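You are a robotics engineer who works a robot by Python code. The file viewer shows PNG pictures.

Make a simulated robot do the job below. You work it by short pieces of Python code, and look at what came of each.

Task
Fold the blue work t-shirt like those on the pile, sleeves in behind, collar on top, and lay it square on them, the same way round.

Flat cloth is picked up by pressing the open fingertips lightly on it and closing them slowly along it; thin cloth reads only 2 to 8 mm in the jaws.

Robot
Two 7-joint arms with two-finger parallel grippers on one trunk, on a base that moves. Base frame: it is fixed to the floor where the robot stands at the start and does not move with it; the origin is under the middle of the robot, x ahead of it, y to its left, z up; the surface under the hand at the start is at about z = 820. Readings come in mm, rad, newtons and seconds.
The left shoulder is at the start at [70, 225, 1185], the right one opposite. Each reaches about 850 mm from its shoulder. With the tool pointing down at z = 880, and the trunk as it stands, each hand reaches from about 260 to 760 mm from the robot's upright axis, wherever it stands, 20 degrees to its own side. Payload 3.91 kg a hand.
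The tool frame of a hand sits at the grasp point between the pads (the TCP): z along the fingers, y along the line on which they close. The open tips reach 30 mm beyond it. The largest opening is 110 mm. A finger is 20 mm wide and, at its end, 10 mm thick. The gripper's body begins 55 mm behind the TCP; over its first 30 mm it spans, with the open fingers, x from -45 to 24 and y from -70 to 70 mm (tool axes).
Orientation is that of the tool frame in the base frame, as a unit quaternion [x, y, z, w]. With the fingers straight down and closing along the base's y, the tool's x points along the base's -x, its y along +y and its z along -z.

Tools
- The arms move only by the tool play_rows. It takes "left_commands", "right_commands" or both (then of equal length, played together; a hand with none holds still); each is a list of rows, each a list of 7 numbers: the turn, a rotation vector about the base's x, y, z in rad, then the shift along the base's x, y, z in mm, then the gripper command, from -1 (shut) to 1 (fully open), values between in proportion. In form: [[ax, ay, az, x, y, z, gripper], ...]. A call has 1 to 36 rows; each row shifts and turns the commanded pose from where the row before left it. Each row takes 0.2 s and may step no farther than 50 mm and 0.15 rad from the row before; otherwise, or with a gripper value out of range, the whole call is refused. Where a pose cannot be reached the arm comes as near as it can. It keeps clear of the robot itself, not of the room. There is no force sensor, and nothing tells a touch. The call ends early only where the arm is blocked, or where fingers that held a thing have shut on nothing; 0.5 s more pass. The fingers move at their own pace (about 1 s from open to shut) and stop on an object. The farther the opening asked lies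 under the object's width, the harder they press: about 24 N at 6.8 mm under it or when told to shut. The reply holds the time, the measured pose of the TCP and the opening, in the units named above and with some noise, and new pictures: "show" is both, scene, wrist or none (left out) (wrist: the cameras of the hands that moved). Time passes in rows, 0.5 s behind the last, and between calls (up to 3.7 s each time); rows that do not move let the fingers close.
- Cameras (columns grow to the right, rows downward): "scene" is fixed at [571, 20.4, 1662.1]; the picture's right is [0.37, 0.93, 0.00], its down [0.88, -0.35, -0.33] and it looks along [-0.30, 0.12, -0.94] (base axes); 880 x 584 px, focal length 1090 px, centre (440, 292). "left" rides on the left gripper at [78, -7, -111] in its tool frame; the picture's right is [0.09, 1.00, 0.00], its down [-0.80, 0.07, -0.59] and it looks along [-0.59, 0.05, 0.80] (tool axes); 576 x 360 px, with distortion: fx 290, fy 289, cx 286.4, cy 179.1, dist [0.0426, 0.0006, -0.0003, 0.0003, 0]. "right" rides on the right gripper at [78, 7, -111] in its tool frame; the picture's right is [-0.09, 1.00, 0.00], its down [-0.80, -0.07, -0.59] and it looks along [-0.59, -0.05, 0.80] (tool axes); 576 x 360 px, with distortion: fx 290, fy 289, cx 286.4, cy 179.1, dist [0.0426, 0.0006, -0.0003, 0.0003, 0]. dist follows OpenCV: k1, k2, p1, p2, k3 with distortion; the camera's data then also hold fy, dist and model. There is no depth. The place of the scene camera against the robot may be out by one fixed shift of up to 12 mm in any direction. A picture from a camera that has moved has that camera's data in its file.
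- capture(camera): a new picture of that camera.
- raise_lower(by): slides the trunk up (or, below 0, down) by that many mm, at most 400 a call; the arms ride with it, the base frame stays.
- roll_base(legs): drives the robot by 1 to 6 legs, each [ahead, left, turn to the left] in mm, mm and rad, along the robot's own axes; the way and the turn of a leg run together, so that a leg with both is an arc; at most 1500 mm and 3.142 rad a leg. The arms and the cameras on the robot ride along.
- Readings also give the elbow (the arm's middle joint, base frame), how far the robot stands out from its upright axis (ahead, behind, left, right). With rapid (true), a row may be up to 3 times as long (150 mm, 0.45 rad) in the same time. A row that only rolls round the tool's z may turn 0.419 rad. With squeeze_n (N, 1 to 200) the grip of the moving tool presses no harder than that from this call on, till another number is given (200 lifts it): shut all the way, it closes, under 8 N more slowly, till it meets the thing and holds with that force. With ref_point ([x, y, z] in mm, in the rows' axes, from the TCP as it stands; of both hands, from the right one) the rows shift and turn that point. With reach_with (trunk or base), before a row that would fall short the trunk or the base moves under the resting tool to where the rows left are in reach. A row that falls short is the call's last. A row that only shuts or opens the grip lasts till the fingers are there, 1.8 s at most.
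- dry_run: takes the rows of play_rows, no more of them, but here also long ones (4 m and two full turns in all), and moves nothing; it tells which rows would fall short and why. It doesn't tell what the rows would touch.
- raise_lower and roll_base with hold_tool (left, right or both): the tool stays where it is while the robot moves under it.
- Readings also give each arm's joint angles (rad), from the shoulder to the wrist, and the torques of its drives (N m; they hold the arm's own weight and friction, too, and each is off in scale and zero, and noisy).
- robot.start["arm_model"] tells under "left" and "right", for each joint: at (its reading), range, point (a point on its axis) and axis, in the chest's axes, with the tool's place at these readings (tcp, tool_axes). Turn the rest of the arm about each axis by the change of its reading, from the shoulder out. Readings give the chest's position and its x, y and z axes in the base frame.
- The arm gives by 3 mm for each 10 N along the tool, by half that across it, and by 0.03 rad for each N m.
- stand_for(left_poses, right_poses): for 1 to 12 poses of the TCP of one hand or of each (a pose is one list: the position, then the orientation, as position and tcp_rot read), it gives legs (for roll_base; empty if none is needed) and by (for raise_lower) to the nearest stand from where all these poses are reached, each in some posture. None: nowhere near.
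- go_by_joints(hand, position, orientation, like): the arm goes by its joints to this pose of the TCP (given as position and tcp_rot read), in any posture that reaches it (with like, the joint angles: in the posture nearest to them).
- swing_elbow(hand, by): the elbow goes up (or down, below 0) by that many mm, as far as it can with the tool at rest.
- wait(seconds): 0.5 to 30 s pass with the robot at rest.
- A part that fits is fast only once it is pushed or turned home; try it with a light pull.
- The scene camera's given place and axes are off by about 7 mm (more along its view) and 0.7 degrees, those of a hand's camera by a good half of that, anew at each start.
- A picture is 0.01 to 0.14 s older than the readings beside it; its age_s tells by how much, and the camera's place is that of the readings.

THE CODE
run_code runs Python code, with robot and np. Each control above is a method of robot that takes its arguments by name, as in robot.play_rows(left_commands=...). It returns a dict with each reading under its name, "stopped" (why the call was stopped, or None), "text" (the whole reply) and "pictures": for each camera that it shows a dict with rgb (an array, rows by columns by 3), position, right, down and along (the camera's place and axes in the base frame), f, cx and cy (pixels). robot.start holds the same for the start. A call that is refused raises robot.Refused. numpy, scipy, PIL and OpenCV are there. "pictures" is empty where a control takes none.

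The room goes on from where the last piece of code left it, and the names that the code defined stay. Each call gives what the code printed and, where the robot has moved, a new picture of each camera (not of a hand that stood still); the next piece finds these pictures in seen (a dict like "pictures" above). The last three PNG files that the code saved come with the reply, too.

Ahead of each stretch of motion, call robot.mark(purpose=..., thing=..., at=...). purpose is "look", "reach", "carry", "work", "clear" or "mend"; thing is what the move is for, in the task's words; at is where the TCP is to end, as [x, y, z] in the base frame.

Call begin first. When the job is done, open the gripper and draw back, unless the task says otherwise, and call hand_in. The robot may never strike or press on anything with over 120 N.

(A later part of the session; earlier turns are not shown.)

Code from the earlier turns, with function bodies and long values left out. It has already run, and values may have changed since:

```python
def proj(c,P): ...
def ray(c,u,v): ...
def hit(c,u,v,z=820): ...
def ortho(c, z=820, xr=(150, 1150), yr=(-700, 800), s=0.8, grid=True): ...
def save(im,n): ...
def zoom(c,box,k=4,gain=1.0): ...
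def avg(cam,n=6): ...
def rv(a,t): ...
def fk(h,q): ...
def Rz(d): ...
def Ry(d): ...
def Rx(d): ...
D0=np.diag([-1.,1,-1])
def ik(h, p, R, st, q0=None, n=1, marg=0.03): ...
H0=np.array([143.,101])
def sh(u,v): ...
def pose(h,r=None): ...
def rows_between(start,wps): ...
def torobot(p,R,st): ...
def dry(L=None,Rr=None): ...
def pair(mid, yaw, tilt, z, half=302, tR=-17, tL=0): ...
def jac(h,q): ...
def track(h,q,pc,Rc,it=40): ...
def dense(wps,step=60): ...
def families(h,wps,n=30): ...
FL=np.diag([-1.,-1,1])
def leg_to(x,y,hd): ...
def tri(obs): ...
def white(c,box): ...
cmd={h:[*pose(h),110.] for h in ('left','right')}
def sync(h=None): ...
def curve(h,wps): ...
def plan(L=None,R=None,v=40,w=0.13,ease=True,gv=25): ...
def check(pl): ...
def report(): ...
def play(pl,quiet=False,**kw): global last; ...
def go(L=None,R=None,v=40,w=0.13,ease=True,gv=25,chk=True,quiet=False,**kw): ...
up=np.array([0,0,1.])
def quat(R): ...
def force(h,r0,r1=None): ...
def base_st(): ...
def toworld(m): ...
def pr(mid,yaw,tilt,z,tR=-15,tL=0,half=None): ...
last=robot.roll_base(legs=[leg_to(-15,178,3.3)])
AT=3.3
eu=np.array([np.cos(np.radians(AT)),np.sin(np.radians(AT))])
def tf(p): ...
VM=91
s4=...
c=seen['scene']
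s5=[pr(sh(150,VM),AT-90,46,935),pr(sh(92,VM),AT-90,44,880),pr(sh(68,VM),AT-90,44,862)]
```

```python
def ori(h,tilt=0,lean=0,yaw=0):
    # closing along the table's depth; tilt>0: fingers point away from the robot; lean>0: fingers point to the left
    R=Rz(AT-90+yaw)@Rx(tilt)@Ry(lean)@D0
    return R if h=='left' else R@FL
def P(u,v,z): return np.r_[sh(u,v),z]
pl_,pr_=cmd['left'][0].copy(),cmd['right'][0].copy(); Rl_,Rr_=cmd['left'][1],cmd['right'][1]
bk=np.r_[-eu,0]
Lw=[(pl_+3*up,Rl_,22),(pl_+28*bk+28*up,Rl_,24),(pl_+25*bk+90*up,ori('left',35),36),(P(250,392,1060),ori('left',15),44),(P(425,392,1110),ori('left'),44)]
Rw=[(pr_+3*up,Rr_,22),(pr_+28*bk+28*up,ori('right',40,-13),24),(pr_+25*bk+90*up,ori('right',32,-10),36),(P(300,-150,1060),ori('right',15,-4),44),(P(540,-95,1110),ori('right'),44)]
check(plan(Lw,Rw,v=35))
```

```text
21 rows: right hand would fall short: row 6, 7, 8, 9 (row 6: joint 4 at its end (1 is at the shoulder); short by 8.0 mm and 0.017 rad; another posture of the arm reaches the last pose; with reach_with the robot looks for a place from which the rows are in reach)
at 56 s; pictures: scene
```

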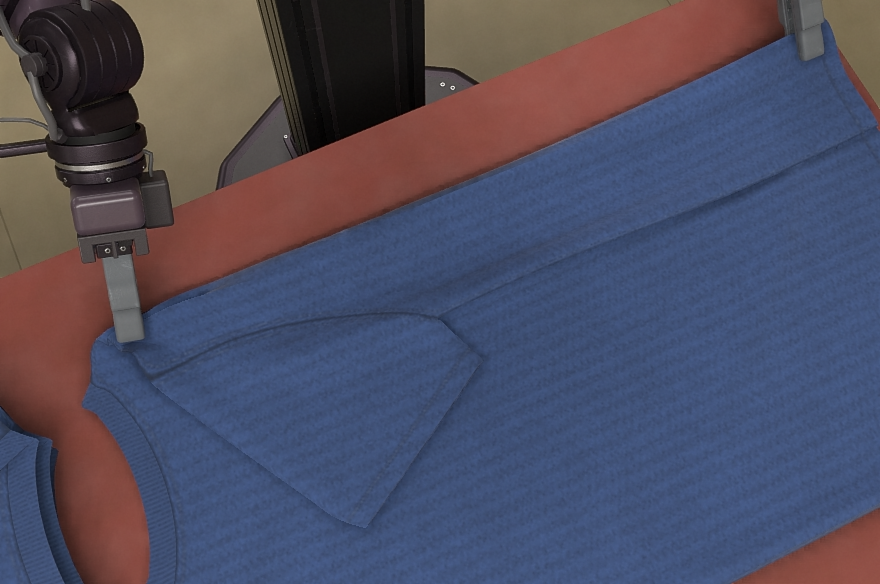

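```python
Lw=[(pl_+3*up,Rl_,22),(pl_+28*bk+26*up,ori('left',41),24),(pl_+12*bk+66*up,ori('left',26),34),(P(260,392,1030),ori('left',8),44),(P(425,392,1100),ori('left'),44)]
Rw=[(pr_+3*up,Rr_,22),(pr_+28*bk+26*up,ori('right',39,-13),24),(pr_+12*bk+66*up,ori('right',24,-9),34),(P(310,-160,1030),ori('right',8,-3),44),(P(535,-95,1100),ori('right'),44)]
if check(plan(Lw,Rw,v=35)):
    robot.mark(purpose='clear',thing='blue t-shirt: let go of the first fold',at=[float(v) for v in Lw[1][0]])
    go(Lw[:2],Rw[:2],v=14,gv=11,ease=False,chk=False)
    robot.mark(purpose='reach',thing='blue t-shirt: far hem corner and far sleeve',at=[float(v) for v in P(535,-95,854)])
    go(Lw[2:],Rw[2:],v=40)
```

```text
21 rows: right hand would fall short: row 21 (row 21: joint 3 at its end (1 is at the shoulder); short by 7.0 mm and 0.0 rad; another posture of the arm reaches the last pose; with reach_with the robot looks for a place from which the rows are in reach)
at 56 s; pictures: scene
```

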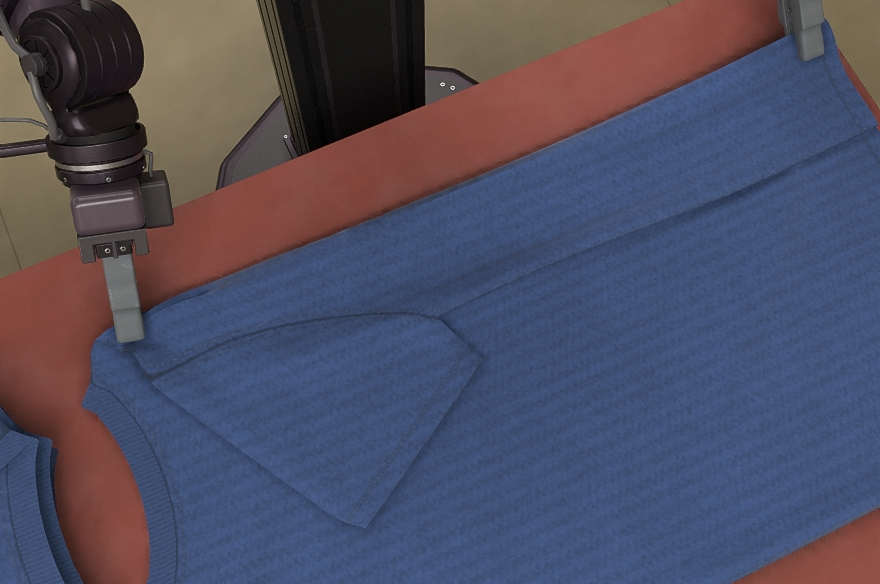

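```python
Lw[-1]=(P(400,385,1090),ori('left'),44); Rw[-1]=(P(470,-150,1090),ori('right'),44)
if check(plan(Lw,Rw,v=35)):
    robot.mark(purpose='clear',thing='blue t-shirt: let go of the first fold',at=[float(v) for v in Lw[1][0]])
    go(Lw[:2],Rw[:2],v=14,gv=11,ease=False,chk=False)
    robot.mark(purpose='reach',thing='blue t-shirt: far hem corner and far sleeve',at=[float(v) for v in P(535,-95,854)])
    go(Lw[2:],Rw[2:],v=40)
```

```text
18 rows: every row is in reach
left [160.7 494.9 888.1] err [ 0.37 -0.42  0.1 ] rot 0.006 w 23.7 q [ 0.29  1.3  -2.12  2.08  1.16 -0.48 -0.6 ] tq [-0.13  8.65  0.35  3.56  1.11  0.56  0.11]
right [ 194.8 -107.5  887.3] err [-0.26 -0.49 -0.7 ] rot 0.007 w 23.4 q [-0.11  1.14 -1.68  2.08  1.38 -0.7  -0.93] tq [ 0.01  7.3  -0.46  4.99  1.05  0.4  -0.04]
t 57.8 stopped None chest [-14.0, 180.2, 1375.1] base [-15.3, 181.0, 0.066]
15 rows: every row is in reach
left [ 521.4  507.7 1089. ] err [ 1.23 -0.69 -1.  ] rot 0.005 w 42.6 q [ 1.67  0.78 -1.8   1.36 -1.42  0.1   0.58] tq [16.45 -0.61  8.27 -1.37  0.06  0.15  0.12]
right [ 622.   -21.6 1088.3] err [ 1.14  0.1  -1.7 ] rot 0.003 w 44.5 q [ 1.7   0.45 -1.96  0.98 -1.35  0.28  0.55] tq [20.82 -0.41  6.23 -1.82  0.02 -0.06 -0.01]
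t 62.4 stopped None chest [-8.2, 180.7, 1374.8] base [-15.3, 181.0, 0.066]
at 62 s; pictures: scene, right, left
```

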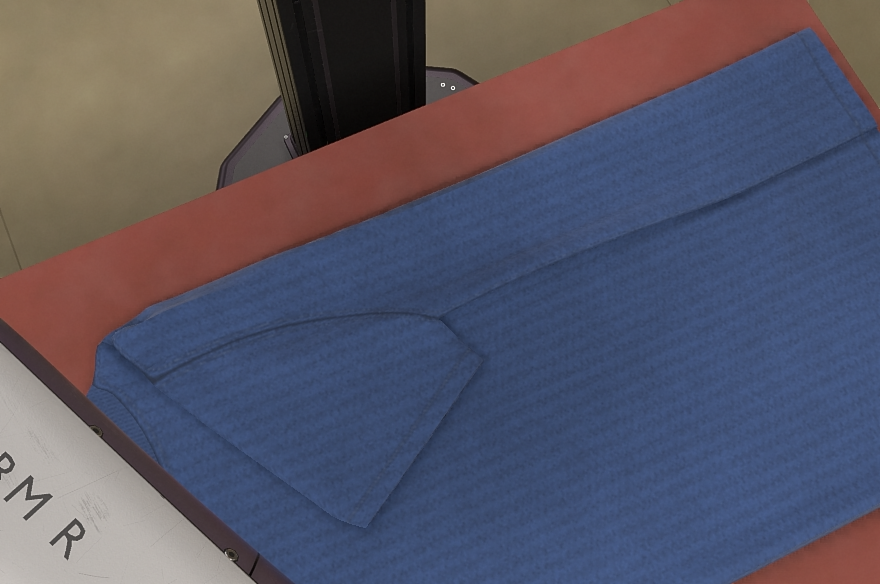

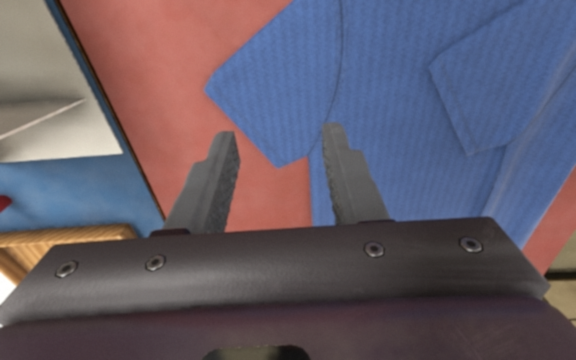

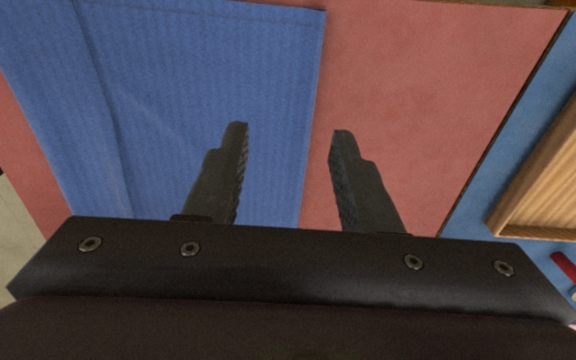

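```python
def tcam(c):
    # camera in table axes
    C=Rz(AT).T; d=dict(c); d['position']=C@(c['position']-np.r_[H0,0])
    for k in ('right','down','along'): d[k]=C@c[k]
    return d
def tortho(c,z=826,ur=(-20,650),vr=(-330,460),s=1.5): return ortho(tcam(c),z,ur,vr,s)
for k,n in (('scene','a'),('right','b'),('left','c')): save(tortho(seen[k]),n+'.png')
```

```text
at 62 s; pictures: a.png, b.png, c.png
```

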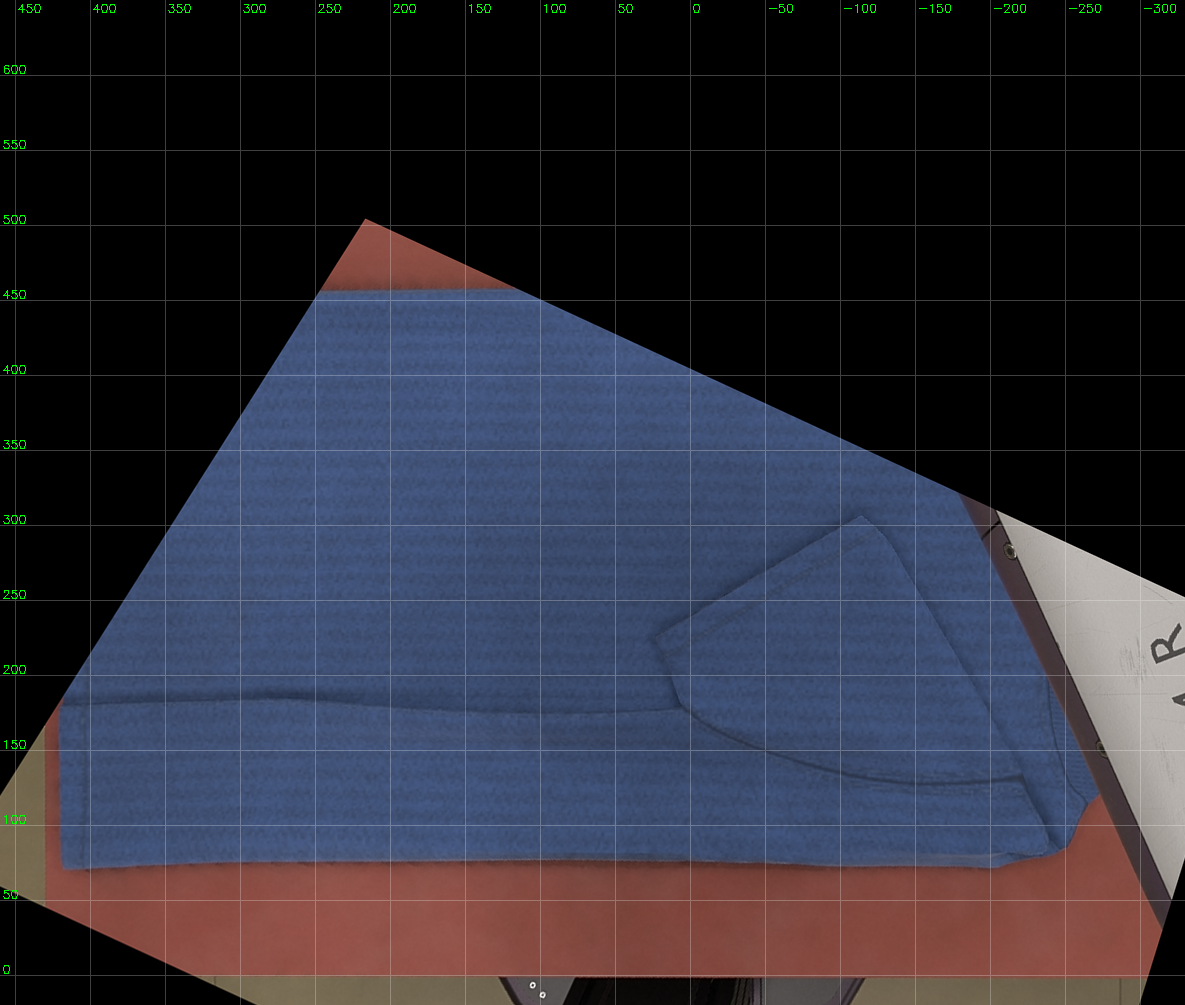

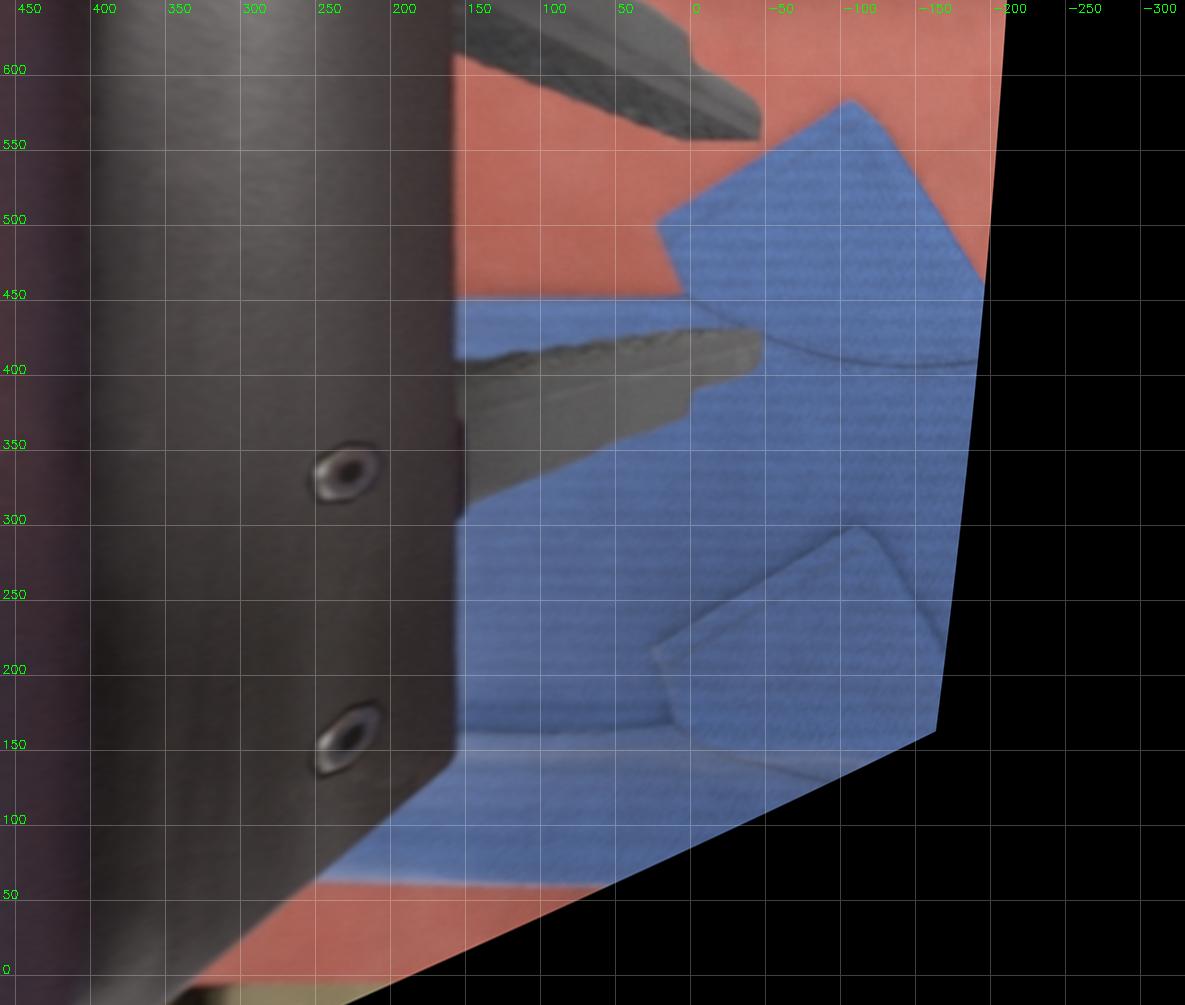

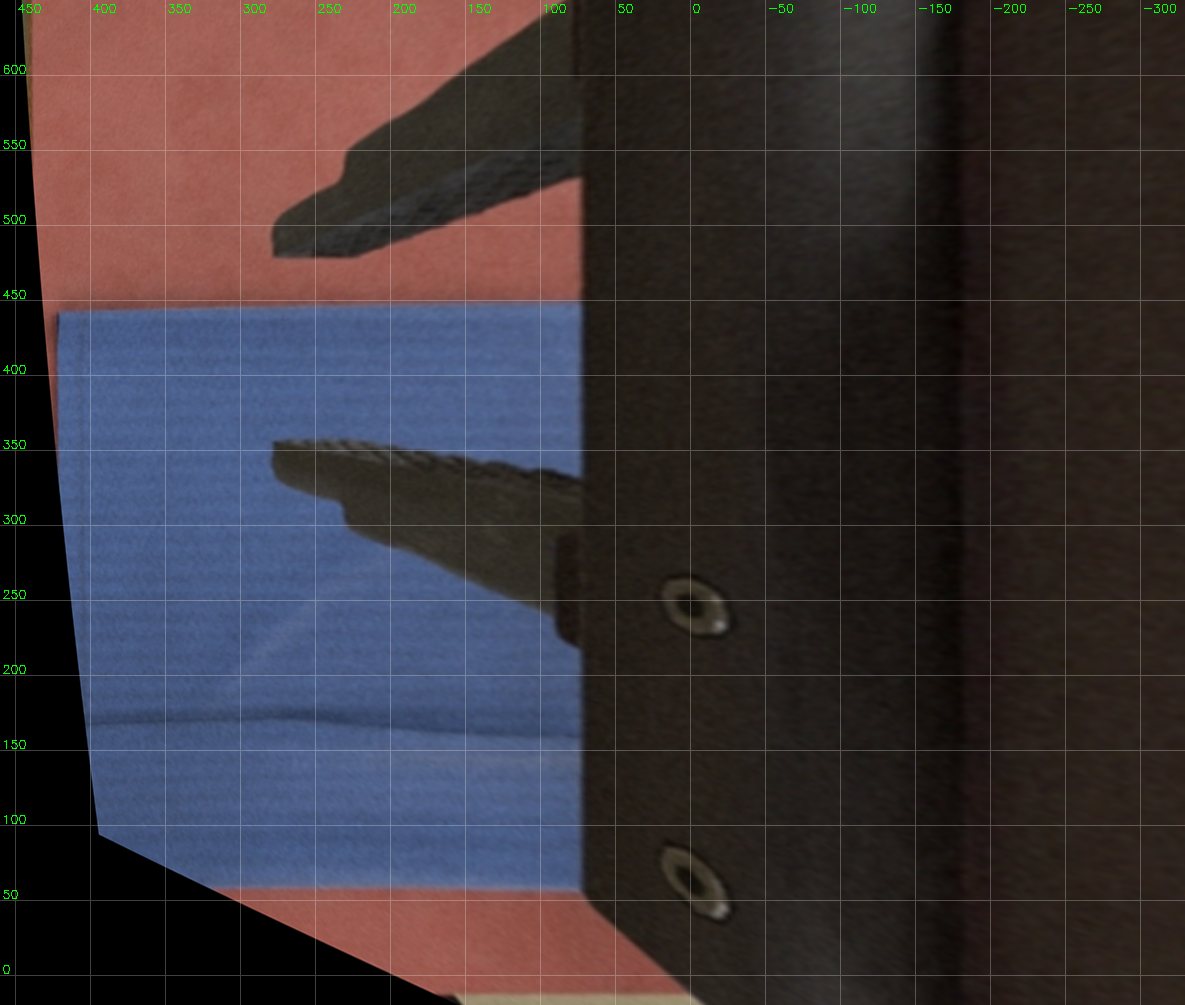

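```python
def tipP(h,u,v,z,tilt,lean=0):
    R=ori(h,tilt,lean); return (P(u,v,z)-30*R[:,2],R)
VL,VR=392,-108
def fold2():
    L=[];R=[]
    for th,tl,tr in ((25,-5,-8),(60,0,-8),(95,12,3),(130,30,20),(160,42,32),(180,45,35)):
        c,s=np.cos(np.radians(th)),np.sin(np.radians(th)); k=th/180
        L.append(tipP('left',354+40*c,VL,824+38*s+16*k,tl)); R.append(tipP('right',357.5+170.5*c,VR,824+148*s+20*k,tr))
    return L,R
L2,R2=fold2()
L2=[(P(413,VL,900),ori('left')),(P(413,VL,852),ori('left'))]+L2; R2=[(P(545,VR,900),ori('right')),(P(545,VR,852),ori('right'))]+R2
def virt(wps,st):
    # express a path meant for stand st in the present stand, for a dry run
    x,y,hd=base_st(); cz=last['chest position'][2]; C=Rz(hd-st[2])
    return [(C@(w[0]-[st[0],st[1],st[3]])+[x,y,cz],C@w[1]) for w in wps]
for st in [(-10,181,13.8,1185),(-10,181,13.8,1150),(-10,181,13.8,1215),(-8,181,11,1170),(5,181,3.8,1150)]:
    print(st,end=' '); check(plan(virt(L2,st),virt(R2,st)))
```

```text
(-10, 181, 13.8, 1185) 19 rows: right hand would fall short: row 15, 16, 17, 18, 19 (row 15: joint 4, 5 at its end (1 is at the shoulder); short by 18.0 mm and 0.052 rad; the last pose is in reach with the trunk moved by -400.0 mm; with reach_with the robot looks for a place from which the rows are in reach)
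(-10, 181, 13.8, 1150) 19 rows: right hand would fall short: row 15, 16, 17, 18, 19 (row 15: joint 4, 5 at its end (1 is at the shoulder); short by 17.0 mm and 0.052 rad; the last pose is in reach with the trunk moved by -350.0 mm; with reach_with the robot looks for a place from which the rows are in reach)
(-10, 181, 13.8, 1215) 19 rows: right hand would fall short: row 15, 16, 17, 18 (row 15: joint 4, 5 at its end (1 is at the shoulder); short by 13.0 mm and 0.035 rad; the last pose is in reach with the trunk moved by 50.0 mm; with reach_with the robot looks for a place from which the rows are in reach)
(-8, 181, 11, 1170) 18 rows: right hand would fall short: row 14, 15, 16, 17, 18 (row 14: joint 4, 5 at its end (1 is at the shoulder); short by 11.0 mm and 0.035 rad; the last pose is in reach with the trunk moved by -400.0 mm; with reach_with the robot looks for a place from which the rows are in reach)
(5, 181, 3.8, 1150) 18 rows: right hand would fall short: row 4, 5, 14, 15, 16, 17, 18 (row 4: joint 3 at its end (1 is at the shoulder); short by 6.0 mm and 0.017 rad; the last pose is in reach with the trunk moved by -350.0 mm; with reach_with the robot looks for a place from which the rows are in reach)
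at 62 s; pictures: scene
```

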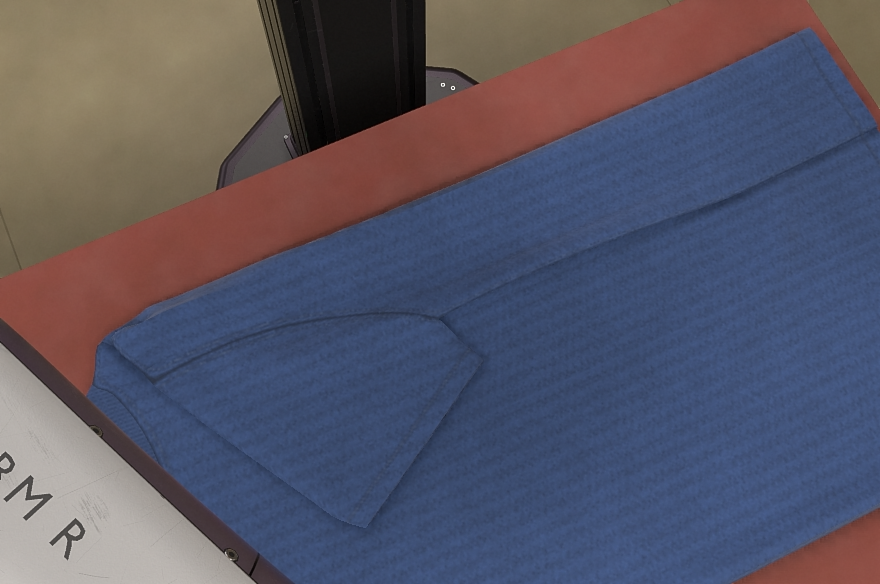

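```python
def fold2(trs=(-8,-10,-3,8,17,25)):
    L=[];R=[]
    for th,tl,tr in zip((25,60,95,130,160,180),(-5,0,12,30,42,45),trs):
        c,s=np.cos(np.radians(th)),np.sin(np.radians(th)); k=th/180
        L.append(tipP('left',354+40*c,VL,824+38*s+16*k,tl)); R.append(tipP('right',357.5+170.5*c,VR,824+148*s+20*k,tr))
    return L,R
L2,R2=fold2()
L2=[(P(413,VL,900),ori('left')),(P(413,VL,852),ori('left'))]+L2; R2=[(P(545,VR,900),ori('right')),(P(545,VR,852),ori('right'))]+R2
for st in [(-10,181,13.8,1185),(-10,181,13.8,1215),(-10,181,16,1235),(-10,181,20,1260)]:
    print(st,end=' '); check(plan(virt(L2,st),virt(R2,st)))
```

```text
(-10, 181, 13.8, 1185) 19 rows: right hand would fall short: row 16, 17, 18, 19 (row 16: joint 4, 5 at its end (1 is at the shoulder); short by 19.0 mm and 0.035 rad; the last pose is in reach with the trunk moved by -350.0 mm; with reach_with the robot looks for a place from which the rows are in reach)
(-10, 181, 13.8, 1215) 19 rows: right hand would fall short: row 16, 17, 18, 19 (row 16: joint 4, 5 at its end (1 is at the shoulder); short by 11.0 mm and 0.017 rad; the last pose is in reach with the trunk moved by 50.0 mm; with reach_with the robot looks for a place from which the rows are in reach)
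(-10, 181, 16, 1235) 19 rows: right hand would fall short: row 16, 17, 18 (row 16: joint 4, 5 at its end (1 is at the shoulder); short by 9.0 mm and 0.017 rad; the last pose is in reach with the trunk moved by 50.0 mm; with reach_with the robot looks for a place from which the rows are in reach)
(-10, 181, 20, 1260) 21 rows: right hand would fall short: row 18, 19, 20, 21 (row 18: joint 4 at its end (1 is at the shoulder); short by 18.0 mm and 0.035 rad; the last pose is in reach with the trunk moved by 50.0 mm; with reach_with the robot looks for a place from which the rows are in reach)
at 62 s; pictures: scene
```

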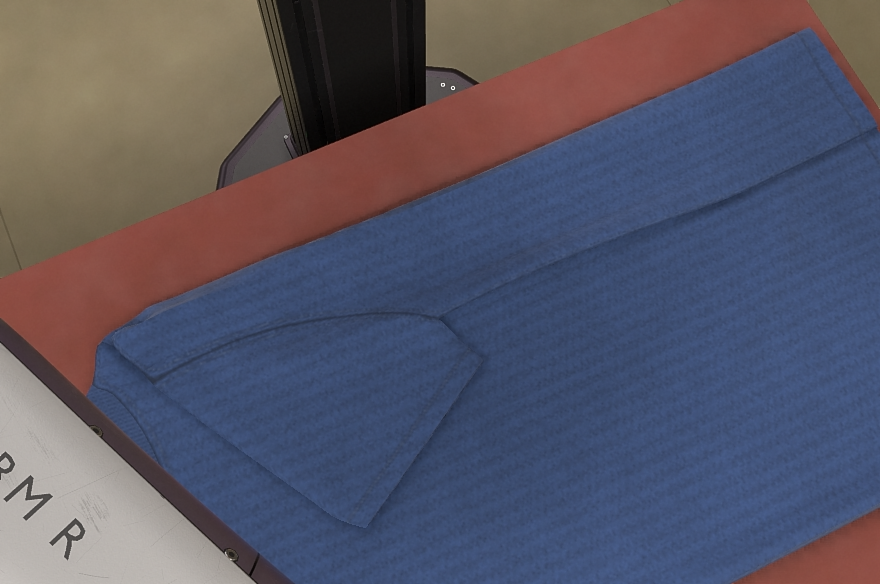

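```python
def simul(h,wps,st,q=None):
    q=np.array(last[h+'_joint angles']) if q is None else q; C=Rz(st[2]).T; E=[];M=[];EL=[]
    for i,(p,R) in enumerate(dense(wps,70)):
        e,q,el,m=track(h,q,C@(p-[st[0],st[1],st[3]])-[4,0,0],C@R,30 if i==0 else 14); E.append(e);M.append(m);EL.append(C.T@el+[st[0],st[1],st[3]])
    return max(E),min(M),q,np.array(EL)
L2,R2=fold2((-8,-8,0,14,26,32))
L2=[(P(413,VL,852),ori('left'))]+L2; R2=[(P(545,VR,852),ori('right'))]+R2
res=[]
for y in (60,110,180,260):
  for hd in (10,18,26):
    for cz in (1200,1250,1300):
        st=(-8-(y-100)*0.058,y,hd,cz); a=simul('right',R2,st); 
        b=simul('left',L2,st) if a[0]<3 else (99,0)
        res.append((st,round(a[0]),round(a[1],2),round(b[0]),round(b[1],2)))
for r in res:
    if r[1]<6: print(r)
```

```text
((-5.68, 60, 18, 1250), 0, np.float64(0.01), 0, np.float64(0.19))
((-5.68, 60, 18, 1300), 2, np.float64(0.0), 2, np.float64(0.0))
((-5.68, 60, 26, 1300), 0, np.float64(0.0), 35, np.float64(0.0))
((-8.58, 110, 18, 1300), 0, np.float64(0.06), 0, np.float64(0.22))
((-8.58, 110, 26, 1300), 1, np.float64(0.0), 23, np.float64(0.0))
((-12.64, 180, 18, 1300), 2, np.float64(0.0), 0, np.float64(0.26))
((-17.28, 260, 18, 1300), 0, np.float64(0.03), 0, np.float64(0.25))
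((-17.28, 260, 26, 1300), 0, np.float64(0.0), 6, np.float64(0.0))
at 62 s; pictures: none, as the robot has not moved
```

```python
L2v=[(P(413,VL,900),ori('left'))]+L2; R2v=[(P(545,VR,900),ori('right'))]+R2
for st in [(-9,120,18,1300),(-9,140,19,1305),(-9,110,18,1290),(-9,110,20,1310)]:
    print(st,end=' '); check(plan(virt(L2v,st),virt(R2v,st)))
```

```text
(-9, 120, 18, 1300) 20 rows: every row is in reach
(-9, 140, 19, 1305) 21 rows: every row is in reach
(-9, 110, 18, 1290) 20 rows: every row is in reach
(-9, 110, 20, 1310) 21 rows: left hand would fall short: row 7 (row 7: joint 3 at its end (1 is at the shoulder); short by 5.0 mm and 0.0 rad; another posture of the arm reaches the last pose; with reach_with the robot looks for a place from which the rows are in reach)
at 62 s; pictures: scene
```

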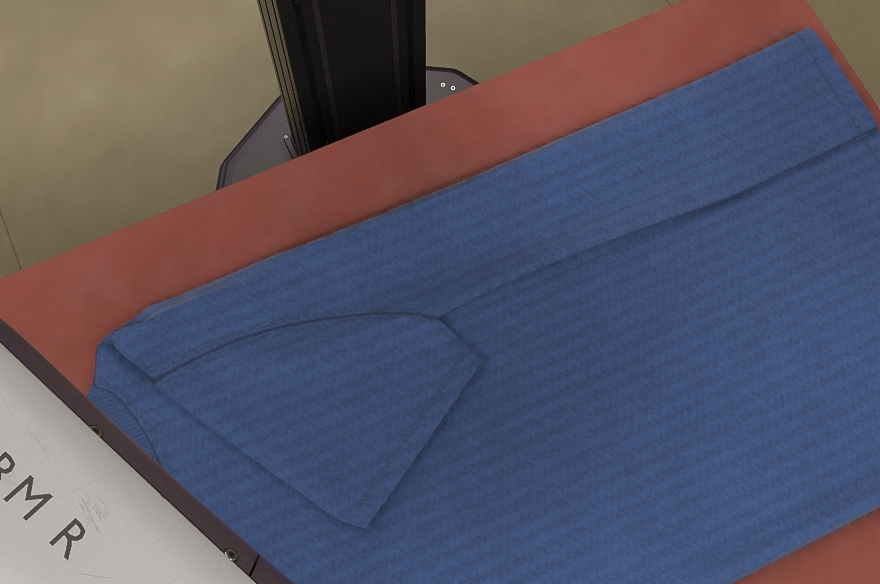

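```python
robot.mark(purpose='reach',thing='blue t-shirt: far hem corner and far sleeve',at=[float(v) for v in P(545,VR,854)])
last=robot.roll_base(legs=[leg_to(-9,120,18)]); print(last['stopped'])
last=robot.raise_lower(by=float(1298-last['chest position'][2])); sync()
go([(P(413,VL,895),ori('left'),40)],[(P(545,VR,895),ori('right'),40)],v=36)
save(tortho(seen['right'],826,(400,650),(-250,60),3),'a.png'); save(tortho(seen['left'],826,(300,520),(250,460),3),'b.png')
```

```text
None
6 rows: every row is in reach
left [535.7 515.4 893.7] err [ 2.95 -0.72 -1.3 ] rot 0.004 w 39.8 q [ 1.48  0.19 -2.11  0.62 -1.15  0.38  0.28] tq [20.81  0.19  4.47 -3.61 -0.02  0.16  0.1 ]
right [696.2  24.7 893.5] err [ 2.89  0.15 -1.5 ] rot 0.004 w 41.6 q [ 1.45  0.32 -2.09  0.53 -1.16  0.41  0.58] tq [22.31  0.91  3.45 -2.7  -0.07 -0.09 -0.01]
t 67.9 stopped None chest [-1.1, 119.3, 1294.7] base [-7.9, 115.7, 0.315]
at 68 s; pictures: scene, right, left, a.png, b.png
```

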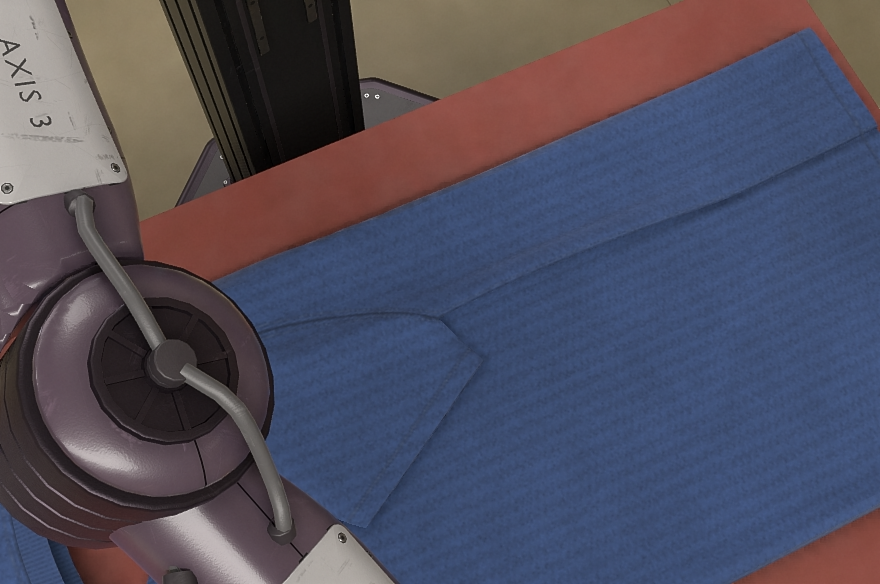

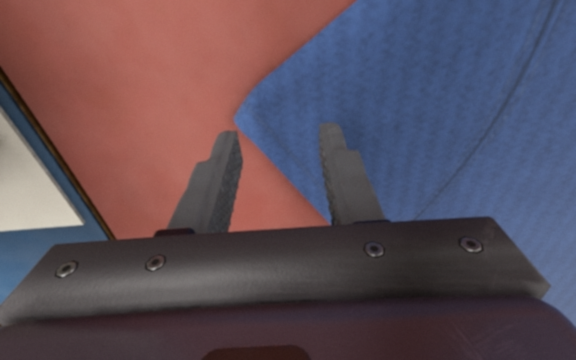

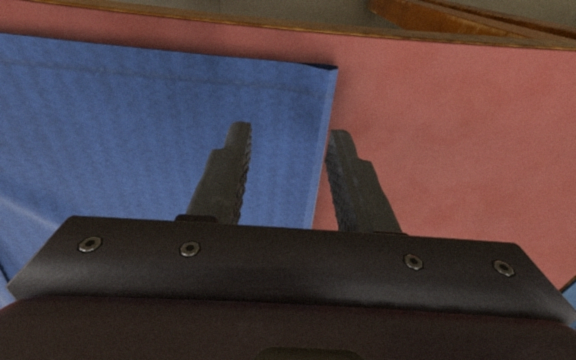

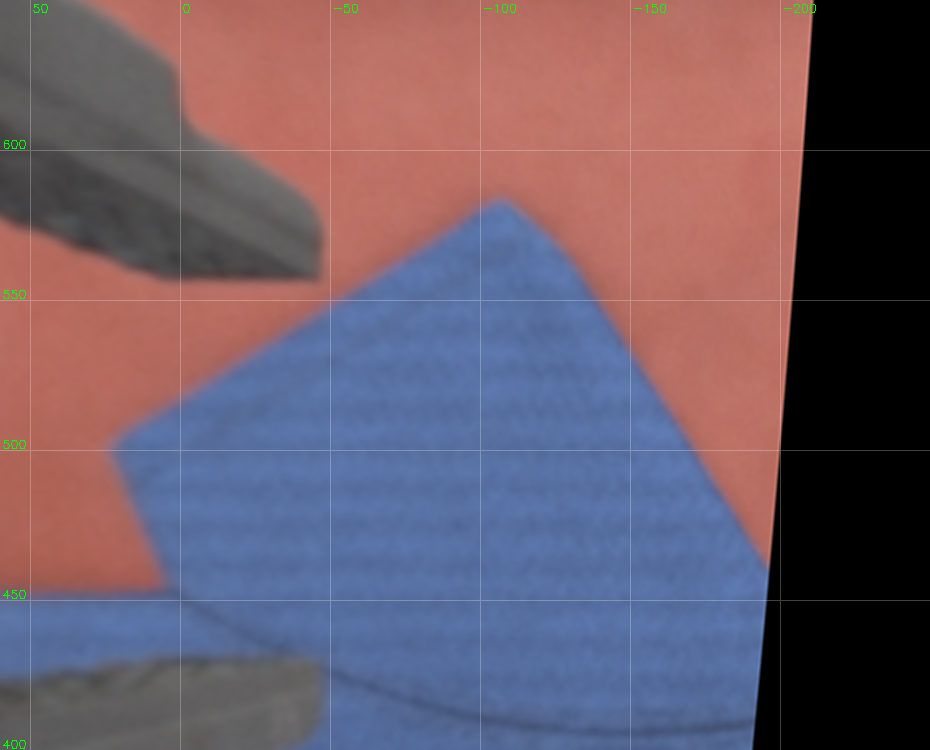

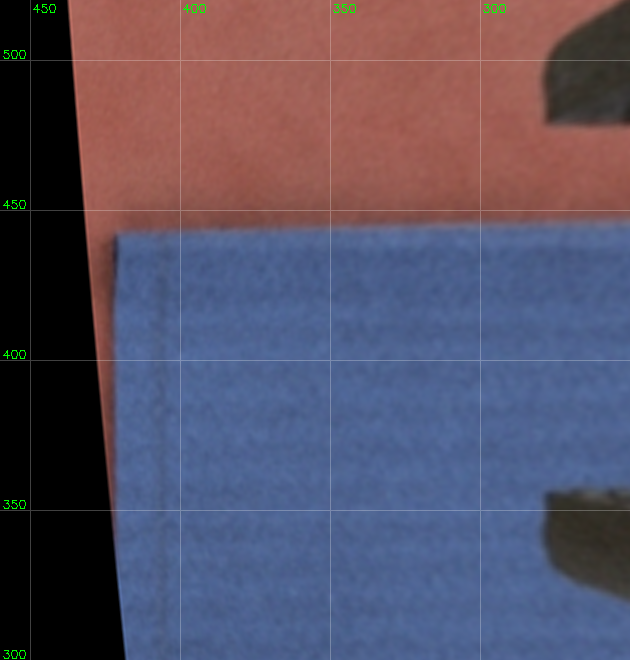

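```python
print(tf(hit(seen['right'],235,119,826)),tf(hit(seen['left'],338,68,827)),tf(hit(seen['left'],312,225,827)))
sync()
UL,UR=412,546
go([(P(UL,VL,860),ori('left'),40)],[(P(UR,VR,860),ori('right'),40)],v=16)
rf=last; sync()
go([(P(UL,VL,851.5),ori('left'),40)],[(P(UR,VR,851.5),ori('right'),40)],v=3.5,chk=False)
print(force('left',rf),force('right',rf))
```

```text
[ 581.28 -107.71] [443.53 421.41] [446.75 289.07]
4 rows: every row is in reach
left [532.  515.6 860.2] err [ 0.25 -0.47  0.2 ] rot 0.004 w 39.5 q [ 1.41  0.16 -2.13  0.55 -1.09  0.39  0.27] tq [20.7   0.17  3.87 -3.68  0.05  0.2   0.09]
right [694.5  25.  859. ] err [ 0.19  0.39 -1.  ] rot 0.005 w 41.6 q [ 1.37  0.25 -2.14  0.4  -1.1   0.46  0.58] tq [22.23  1.13  2.36 -3.29  0.   -0.05 -0.02]
t 69.3 stopped None chest [-1.4, 119.4, 1294.7] base [-7.9, 115.7, 0.315]
left [531.8 516.7 852.7] err [0.05 0.63 1.2 ] rot 0.006 w 39.5 q [ 1.39  0.15 -2.14  0.52 -1.08  0.39  0.27] tq [17.97 -0.29  2.76 -3.85 -0.23  0.2   0.06]
right [694.3  24.5 852.7] err [-0.01 -0.11  1.2 ] rot 0.003 w 38.5 q [ 1.35  0.22 -2.17  0.35 -1.08  0.5   0.58] tq [21.3   0.69  1.46 -3.48 -0.04  0.   -0.02]
t 70.6 stopped None chest [-2.0, 119.1, 1294.8] base [-7.9, 115.7, 0.315]
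[-0.43 -0.46  5.18] [-0.63  0.08  2.06]
at 71 s; pictures: scene, right, left
```

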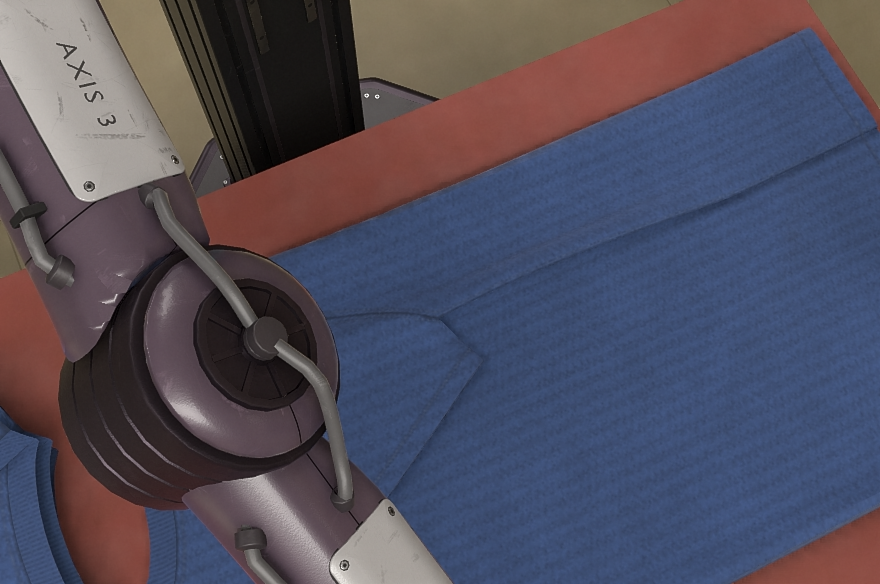

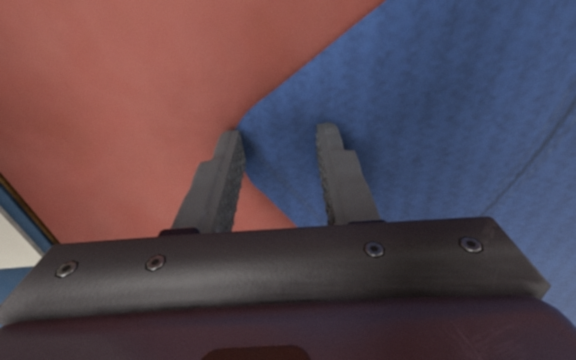

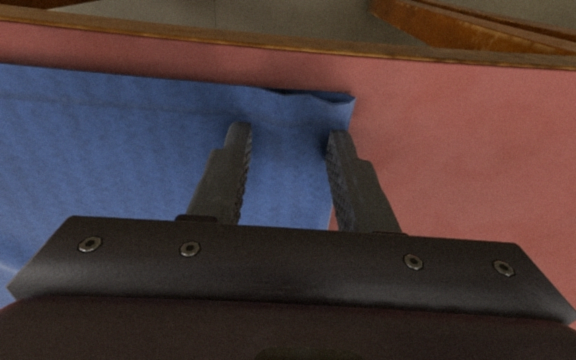

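```python
robot.mark(purpose='work',thing='blue t-shirt: pinch the far hem corner and the far sleeve tip',at=[float(v) for v in P(UR-15,VR,852)])
go([(P(UL-15,VL,851.3),ori('left'),0)],[(P(UR-15,VR,850.8),ori('right'),0)],gv=4.5,ease=False,chk=False)
print(force('left',rf),force('right',rf))
```

```text
left [515.6 515.4 852.6] err [-1.18  0.2   1.3 ] rot 0.006 w 4.2 q [ 1.41  0.26 -2.08  0.71 -1.08  0.29  0.31] tq [18.3   0.19  4.09 -3.12 -0.23  0.29  0.06]
right [678.2  23.7 852.6] err [-1.14 -0.05  1.8 ] rot 0.004 w 3.1 q [ 1.38  0.36 -2.03  0.59 -1.1   0.32  0.62] tq [19.33  0.95  3.04 -1.96 -0.26  0.17 -0.08]
t 72.9 stopped None chest [-2.0, 119.1, 1294.7] base [-7.9, 115.7, 0.315]
[0.9  0.71 3.16] [ 2.29 -0.69  3.36]
at 73 s; pictures: scene, right, left
```

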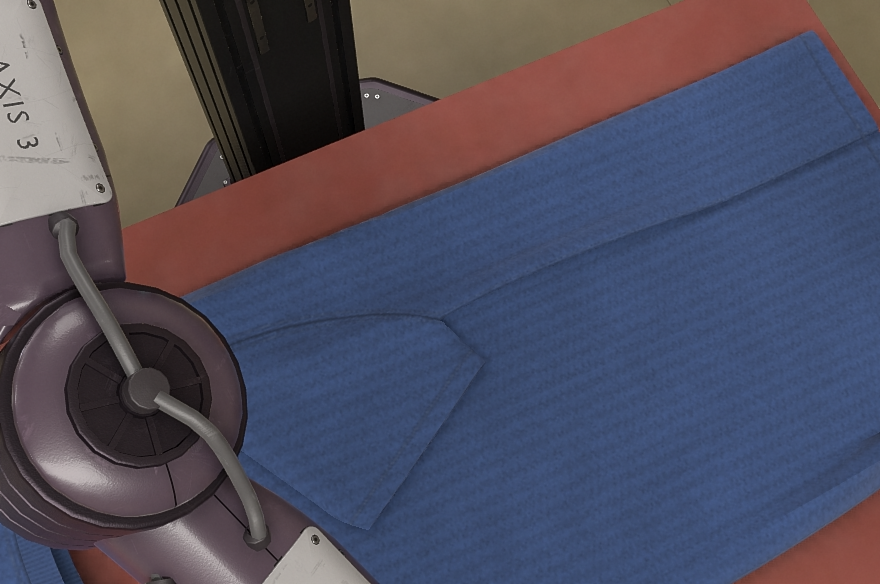

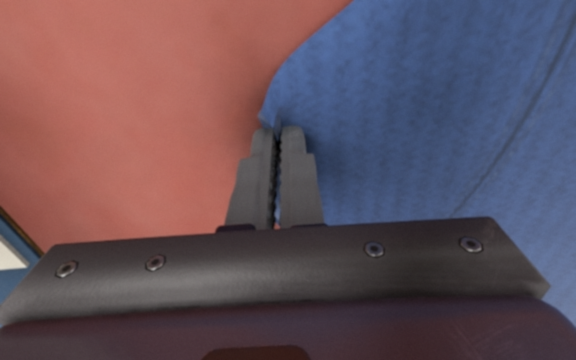

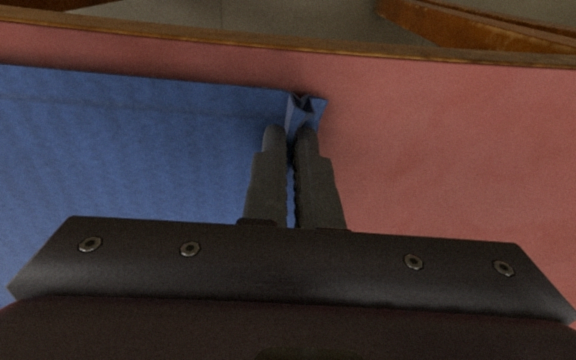

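```python
def fold2(trs):
    L=[];R=[]
    for th,tl,tr in zip((25,60,95,130,160,180),(-5,0,12,30,42,45),trs):
        c,s=np.cos(np.radians(th)),np.sin(np.radians(th)); k=th/180
        L.append(tipP('left',356+40*c,VL+1,824+40*s+16*k,tl)); R.append(tipP('right',359.5+170.5*c,VR-1,824+152*s+20*k,tr))
    return L,R
L2,R2=fold2((-8,-8,0,14,26,32))
robot.mark(purpose='work',thing='blue t-shirt: fold the second side and sleeve onto its back',at=[float(v) for v in R2[-1][0]])
go(L2,R2,v=24)
```

```text
23 rows: every row is in reach
left [411.5 510.6 863.1] err [-3.18  0.28  1.89] rot 0.006 w 3.9 q [ 1.26  1.08 -2.12  1.82  0.05 -0.51  0.04] tq [11.18  2.54  7.35  1.29  1.37  0.16  0.09]
right [318.4   1.5 872. ] err [-3.69 -0.65  2.56] rot 0.005 w 2.9 q [ 1.42  0.73 -2.46  2.35 -0.93 -1.28  1.73] tq [ 9.6   0.84  3.39  4.76 -0.17 -0.56 -0.09]
t 78.7 stopped None chest [-4.7, 119.3, 1298.0] base [-7.9, 115.7, 0.315]
at 79 s; pictures: scene, right, left
```

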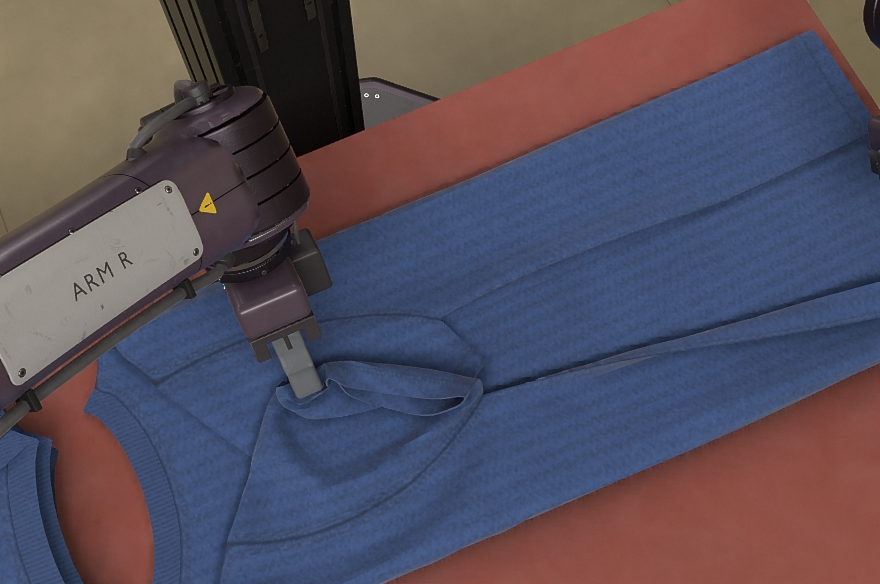

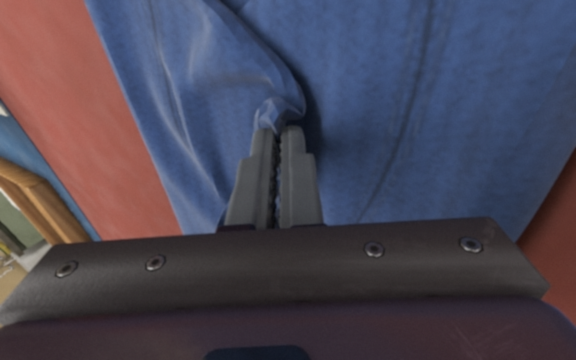

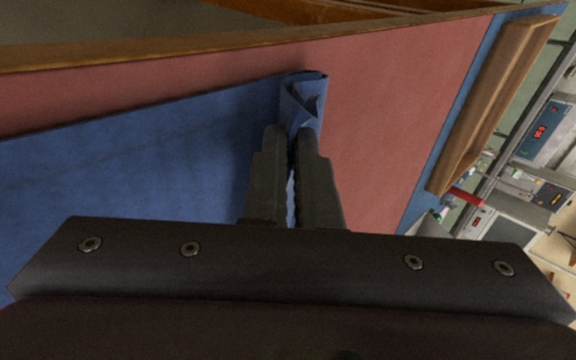

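```python
save(tortho(seen['scene'],830,(0,450),(-330,460),1.6),'a.png')
c=seen['scene']
for px in ((390,582),(600,487),(879,362)): print(tf(hit(c,*px,830)))
for px in ((330,238),(500,163),(812,31)): print(tf(hit(c,*px,830)))
save(zoom(seen['left'],(220,50,380,170),6,1.5),'b.png')
```

```text
[ 351.46 -112.98]
[354.46  60.49]
[359.57 306.28]
[ 80.26 -46.55]
[ 77.63 109.99]
[ 77.39 415.52]
at 79 s; pictures: a.png, b.png
```

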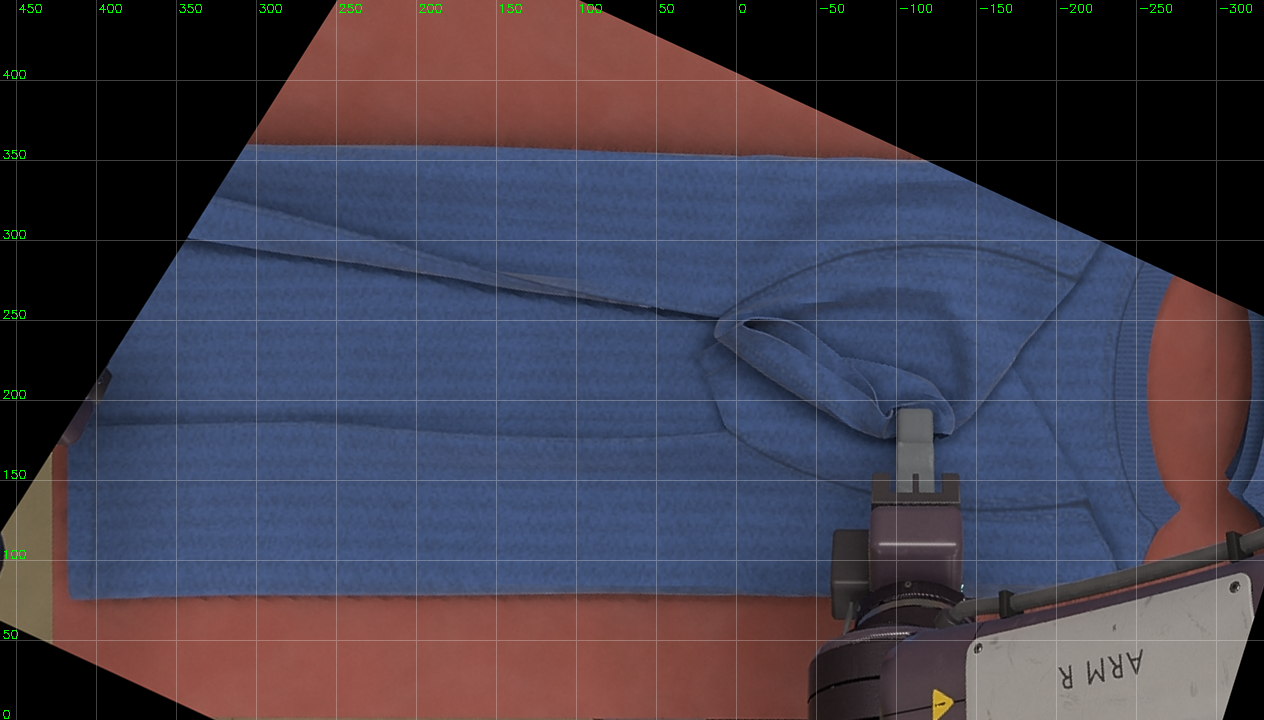

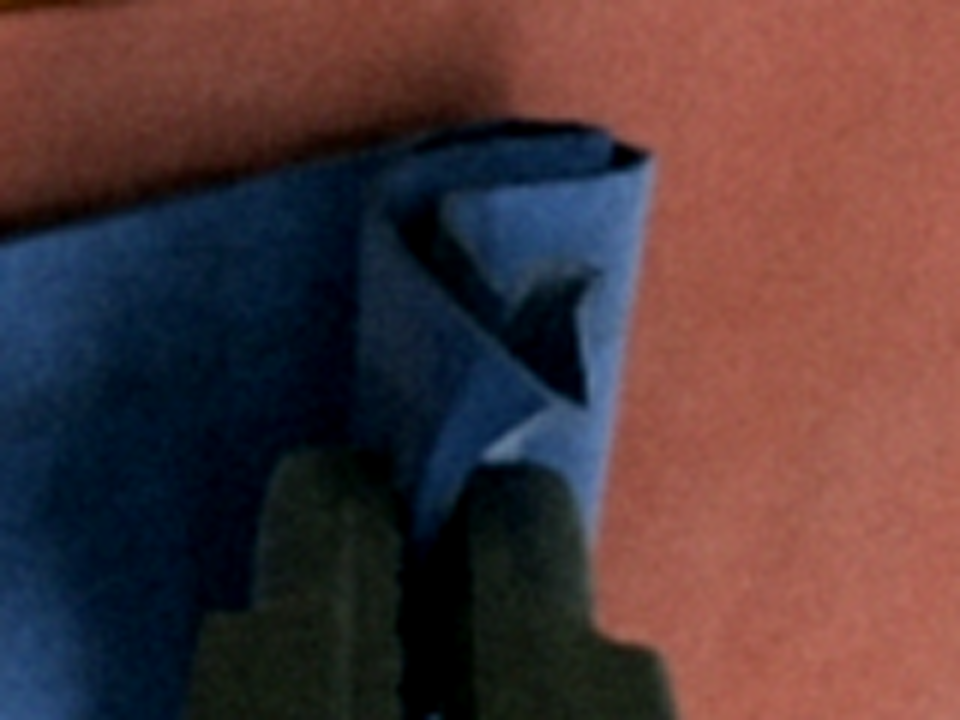

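```python
sync()
pl_,pr_=cmd['left'][0].copy(),cmd['right'][0].copy(); Rl_,Rr_=cmd['left'][1],cmd['right'][1]
Lw=[(pl_+3*bk+1*up,Rl_,20),(pl_+32*bk+16*up,ori('left',43),24),(pl_+50*bk+75*up,ori('left',25),36)]
Rw=[(pr_+2*bk+1*up,Rr_,20),(pr_+24*bk+16*up,ori('right',24),24),(pr_+18*bk+66*up,ori('right',8),36)]
if check(plan(Lw,Rw,v=16,gv=10)):
    robot.mark(purpose='clear',thing='blue t-shirt: let go of the second fold',at=[float(v) for v in Rw[-1][0]])
    go(Lw,Rw,v=18,gv=10,ease=False,chk=False)
```

```text
10 rows: every row is in reach
left [361.2 508.1 937.8] err [-0.38  0.38 -0.3 ] rot 0.004 w 36.1 q [ 1.56  1.2  -1.99  2.03 -0.78 -0.4   0.42] tq [11.06 -0.65  8.3   0.43  0.66  0.07  0.11]
right [300.3   0.9 938. ] err [-0.13  0.44  0.  ] rot 0.005 w 36.7 q [ 1.4   1.06 -1.92  2.52 -1.36 -0.6   1.68] tq [ 8.39  0.52  4.31  2.94 -0.02 -0.14 -0.01]
t 86.3 stopped None chest [-4.8, 119.1, 1298.1] base [-7.9, 115.7, 0.315]
at 86 s; pictures: scene, right, left
```

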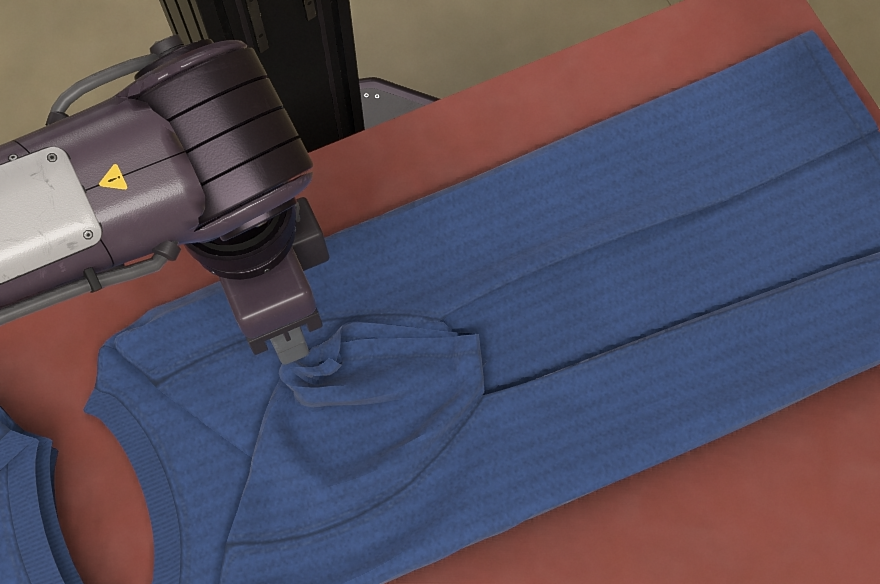

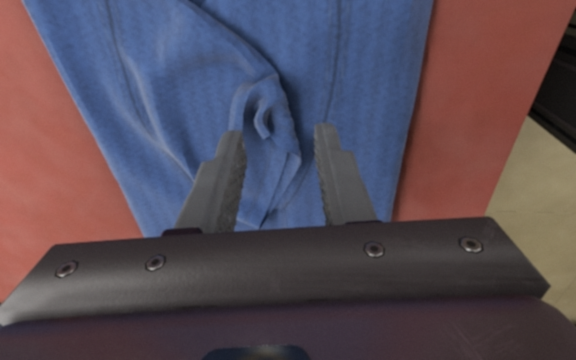

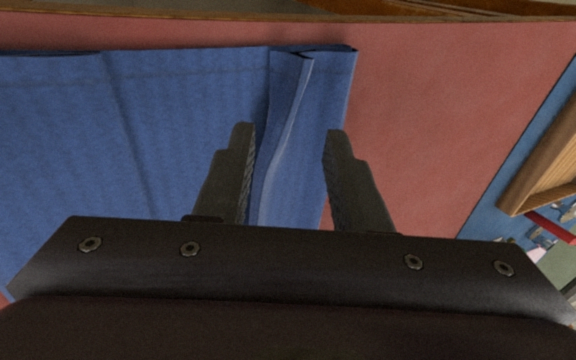

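```python
save(zoom(seen['scene'],(210,290,510,560),4,1.6),'a.png')
cl2=avg('left',4); cr2=avg('right',4)
save(tortho(cl2,830,(150,420),(220,450),3.5),'b.png')
save(zoom(cr2,(120,0,380,240),4,1.6),'c.png')
```

```text
at 86 s; pictures: a.png, b.png, c.png
```

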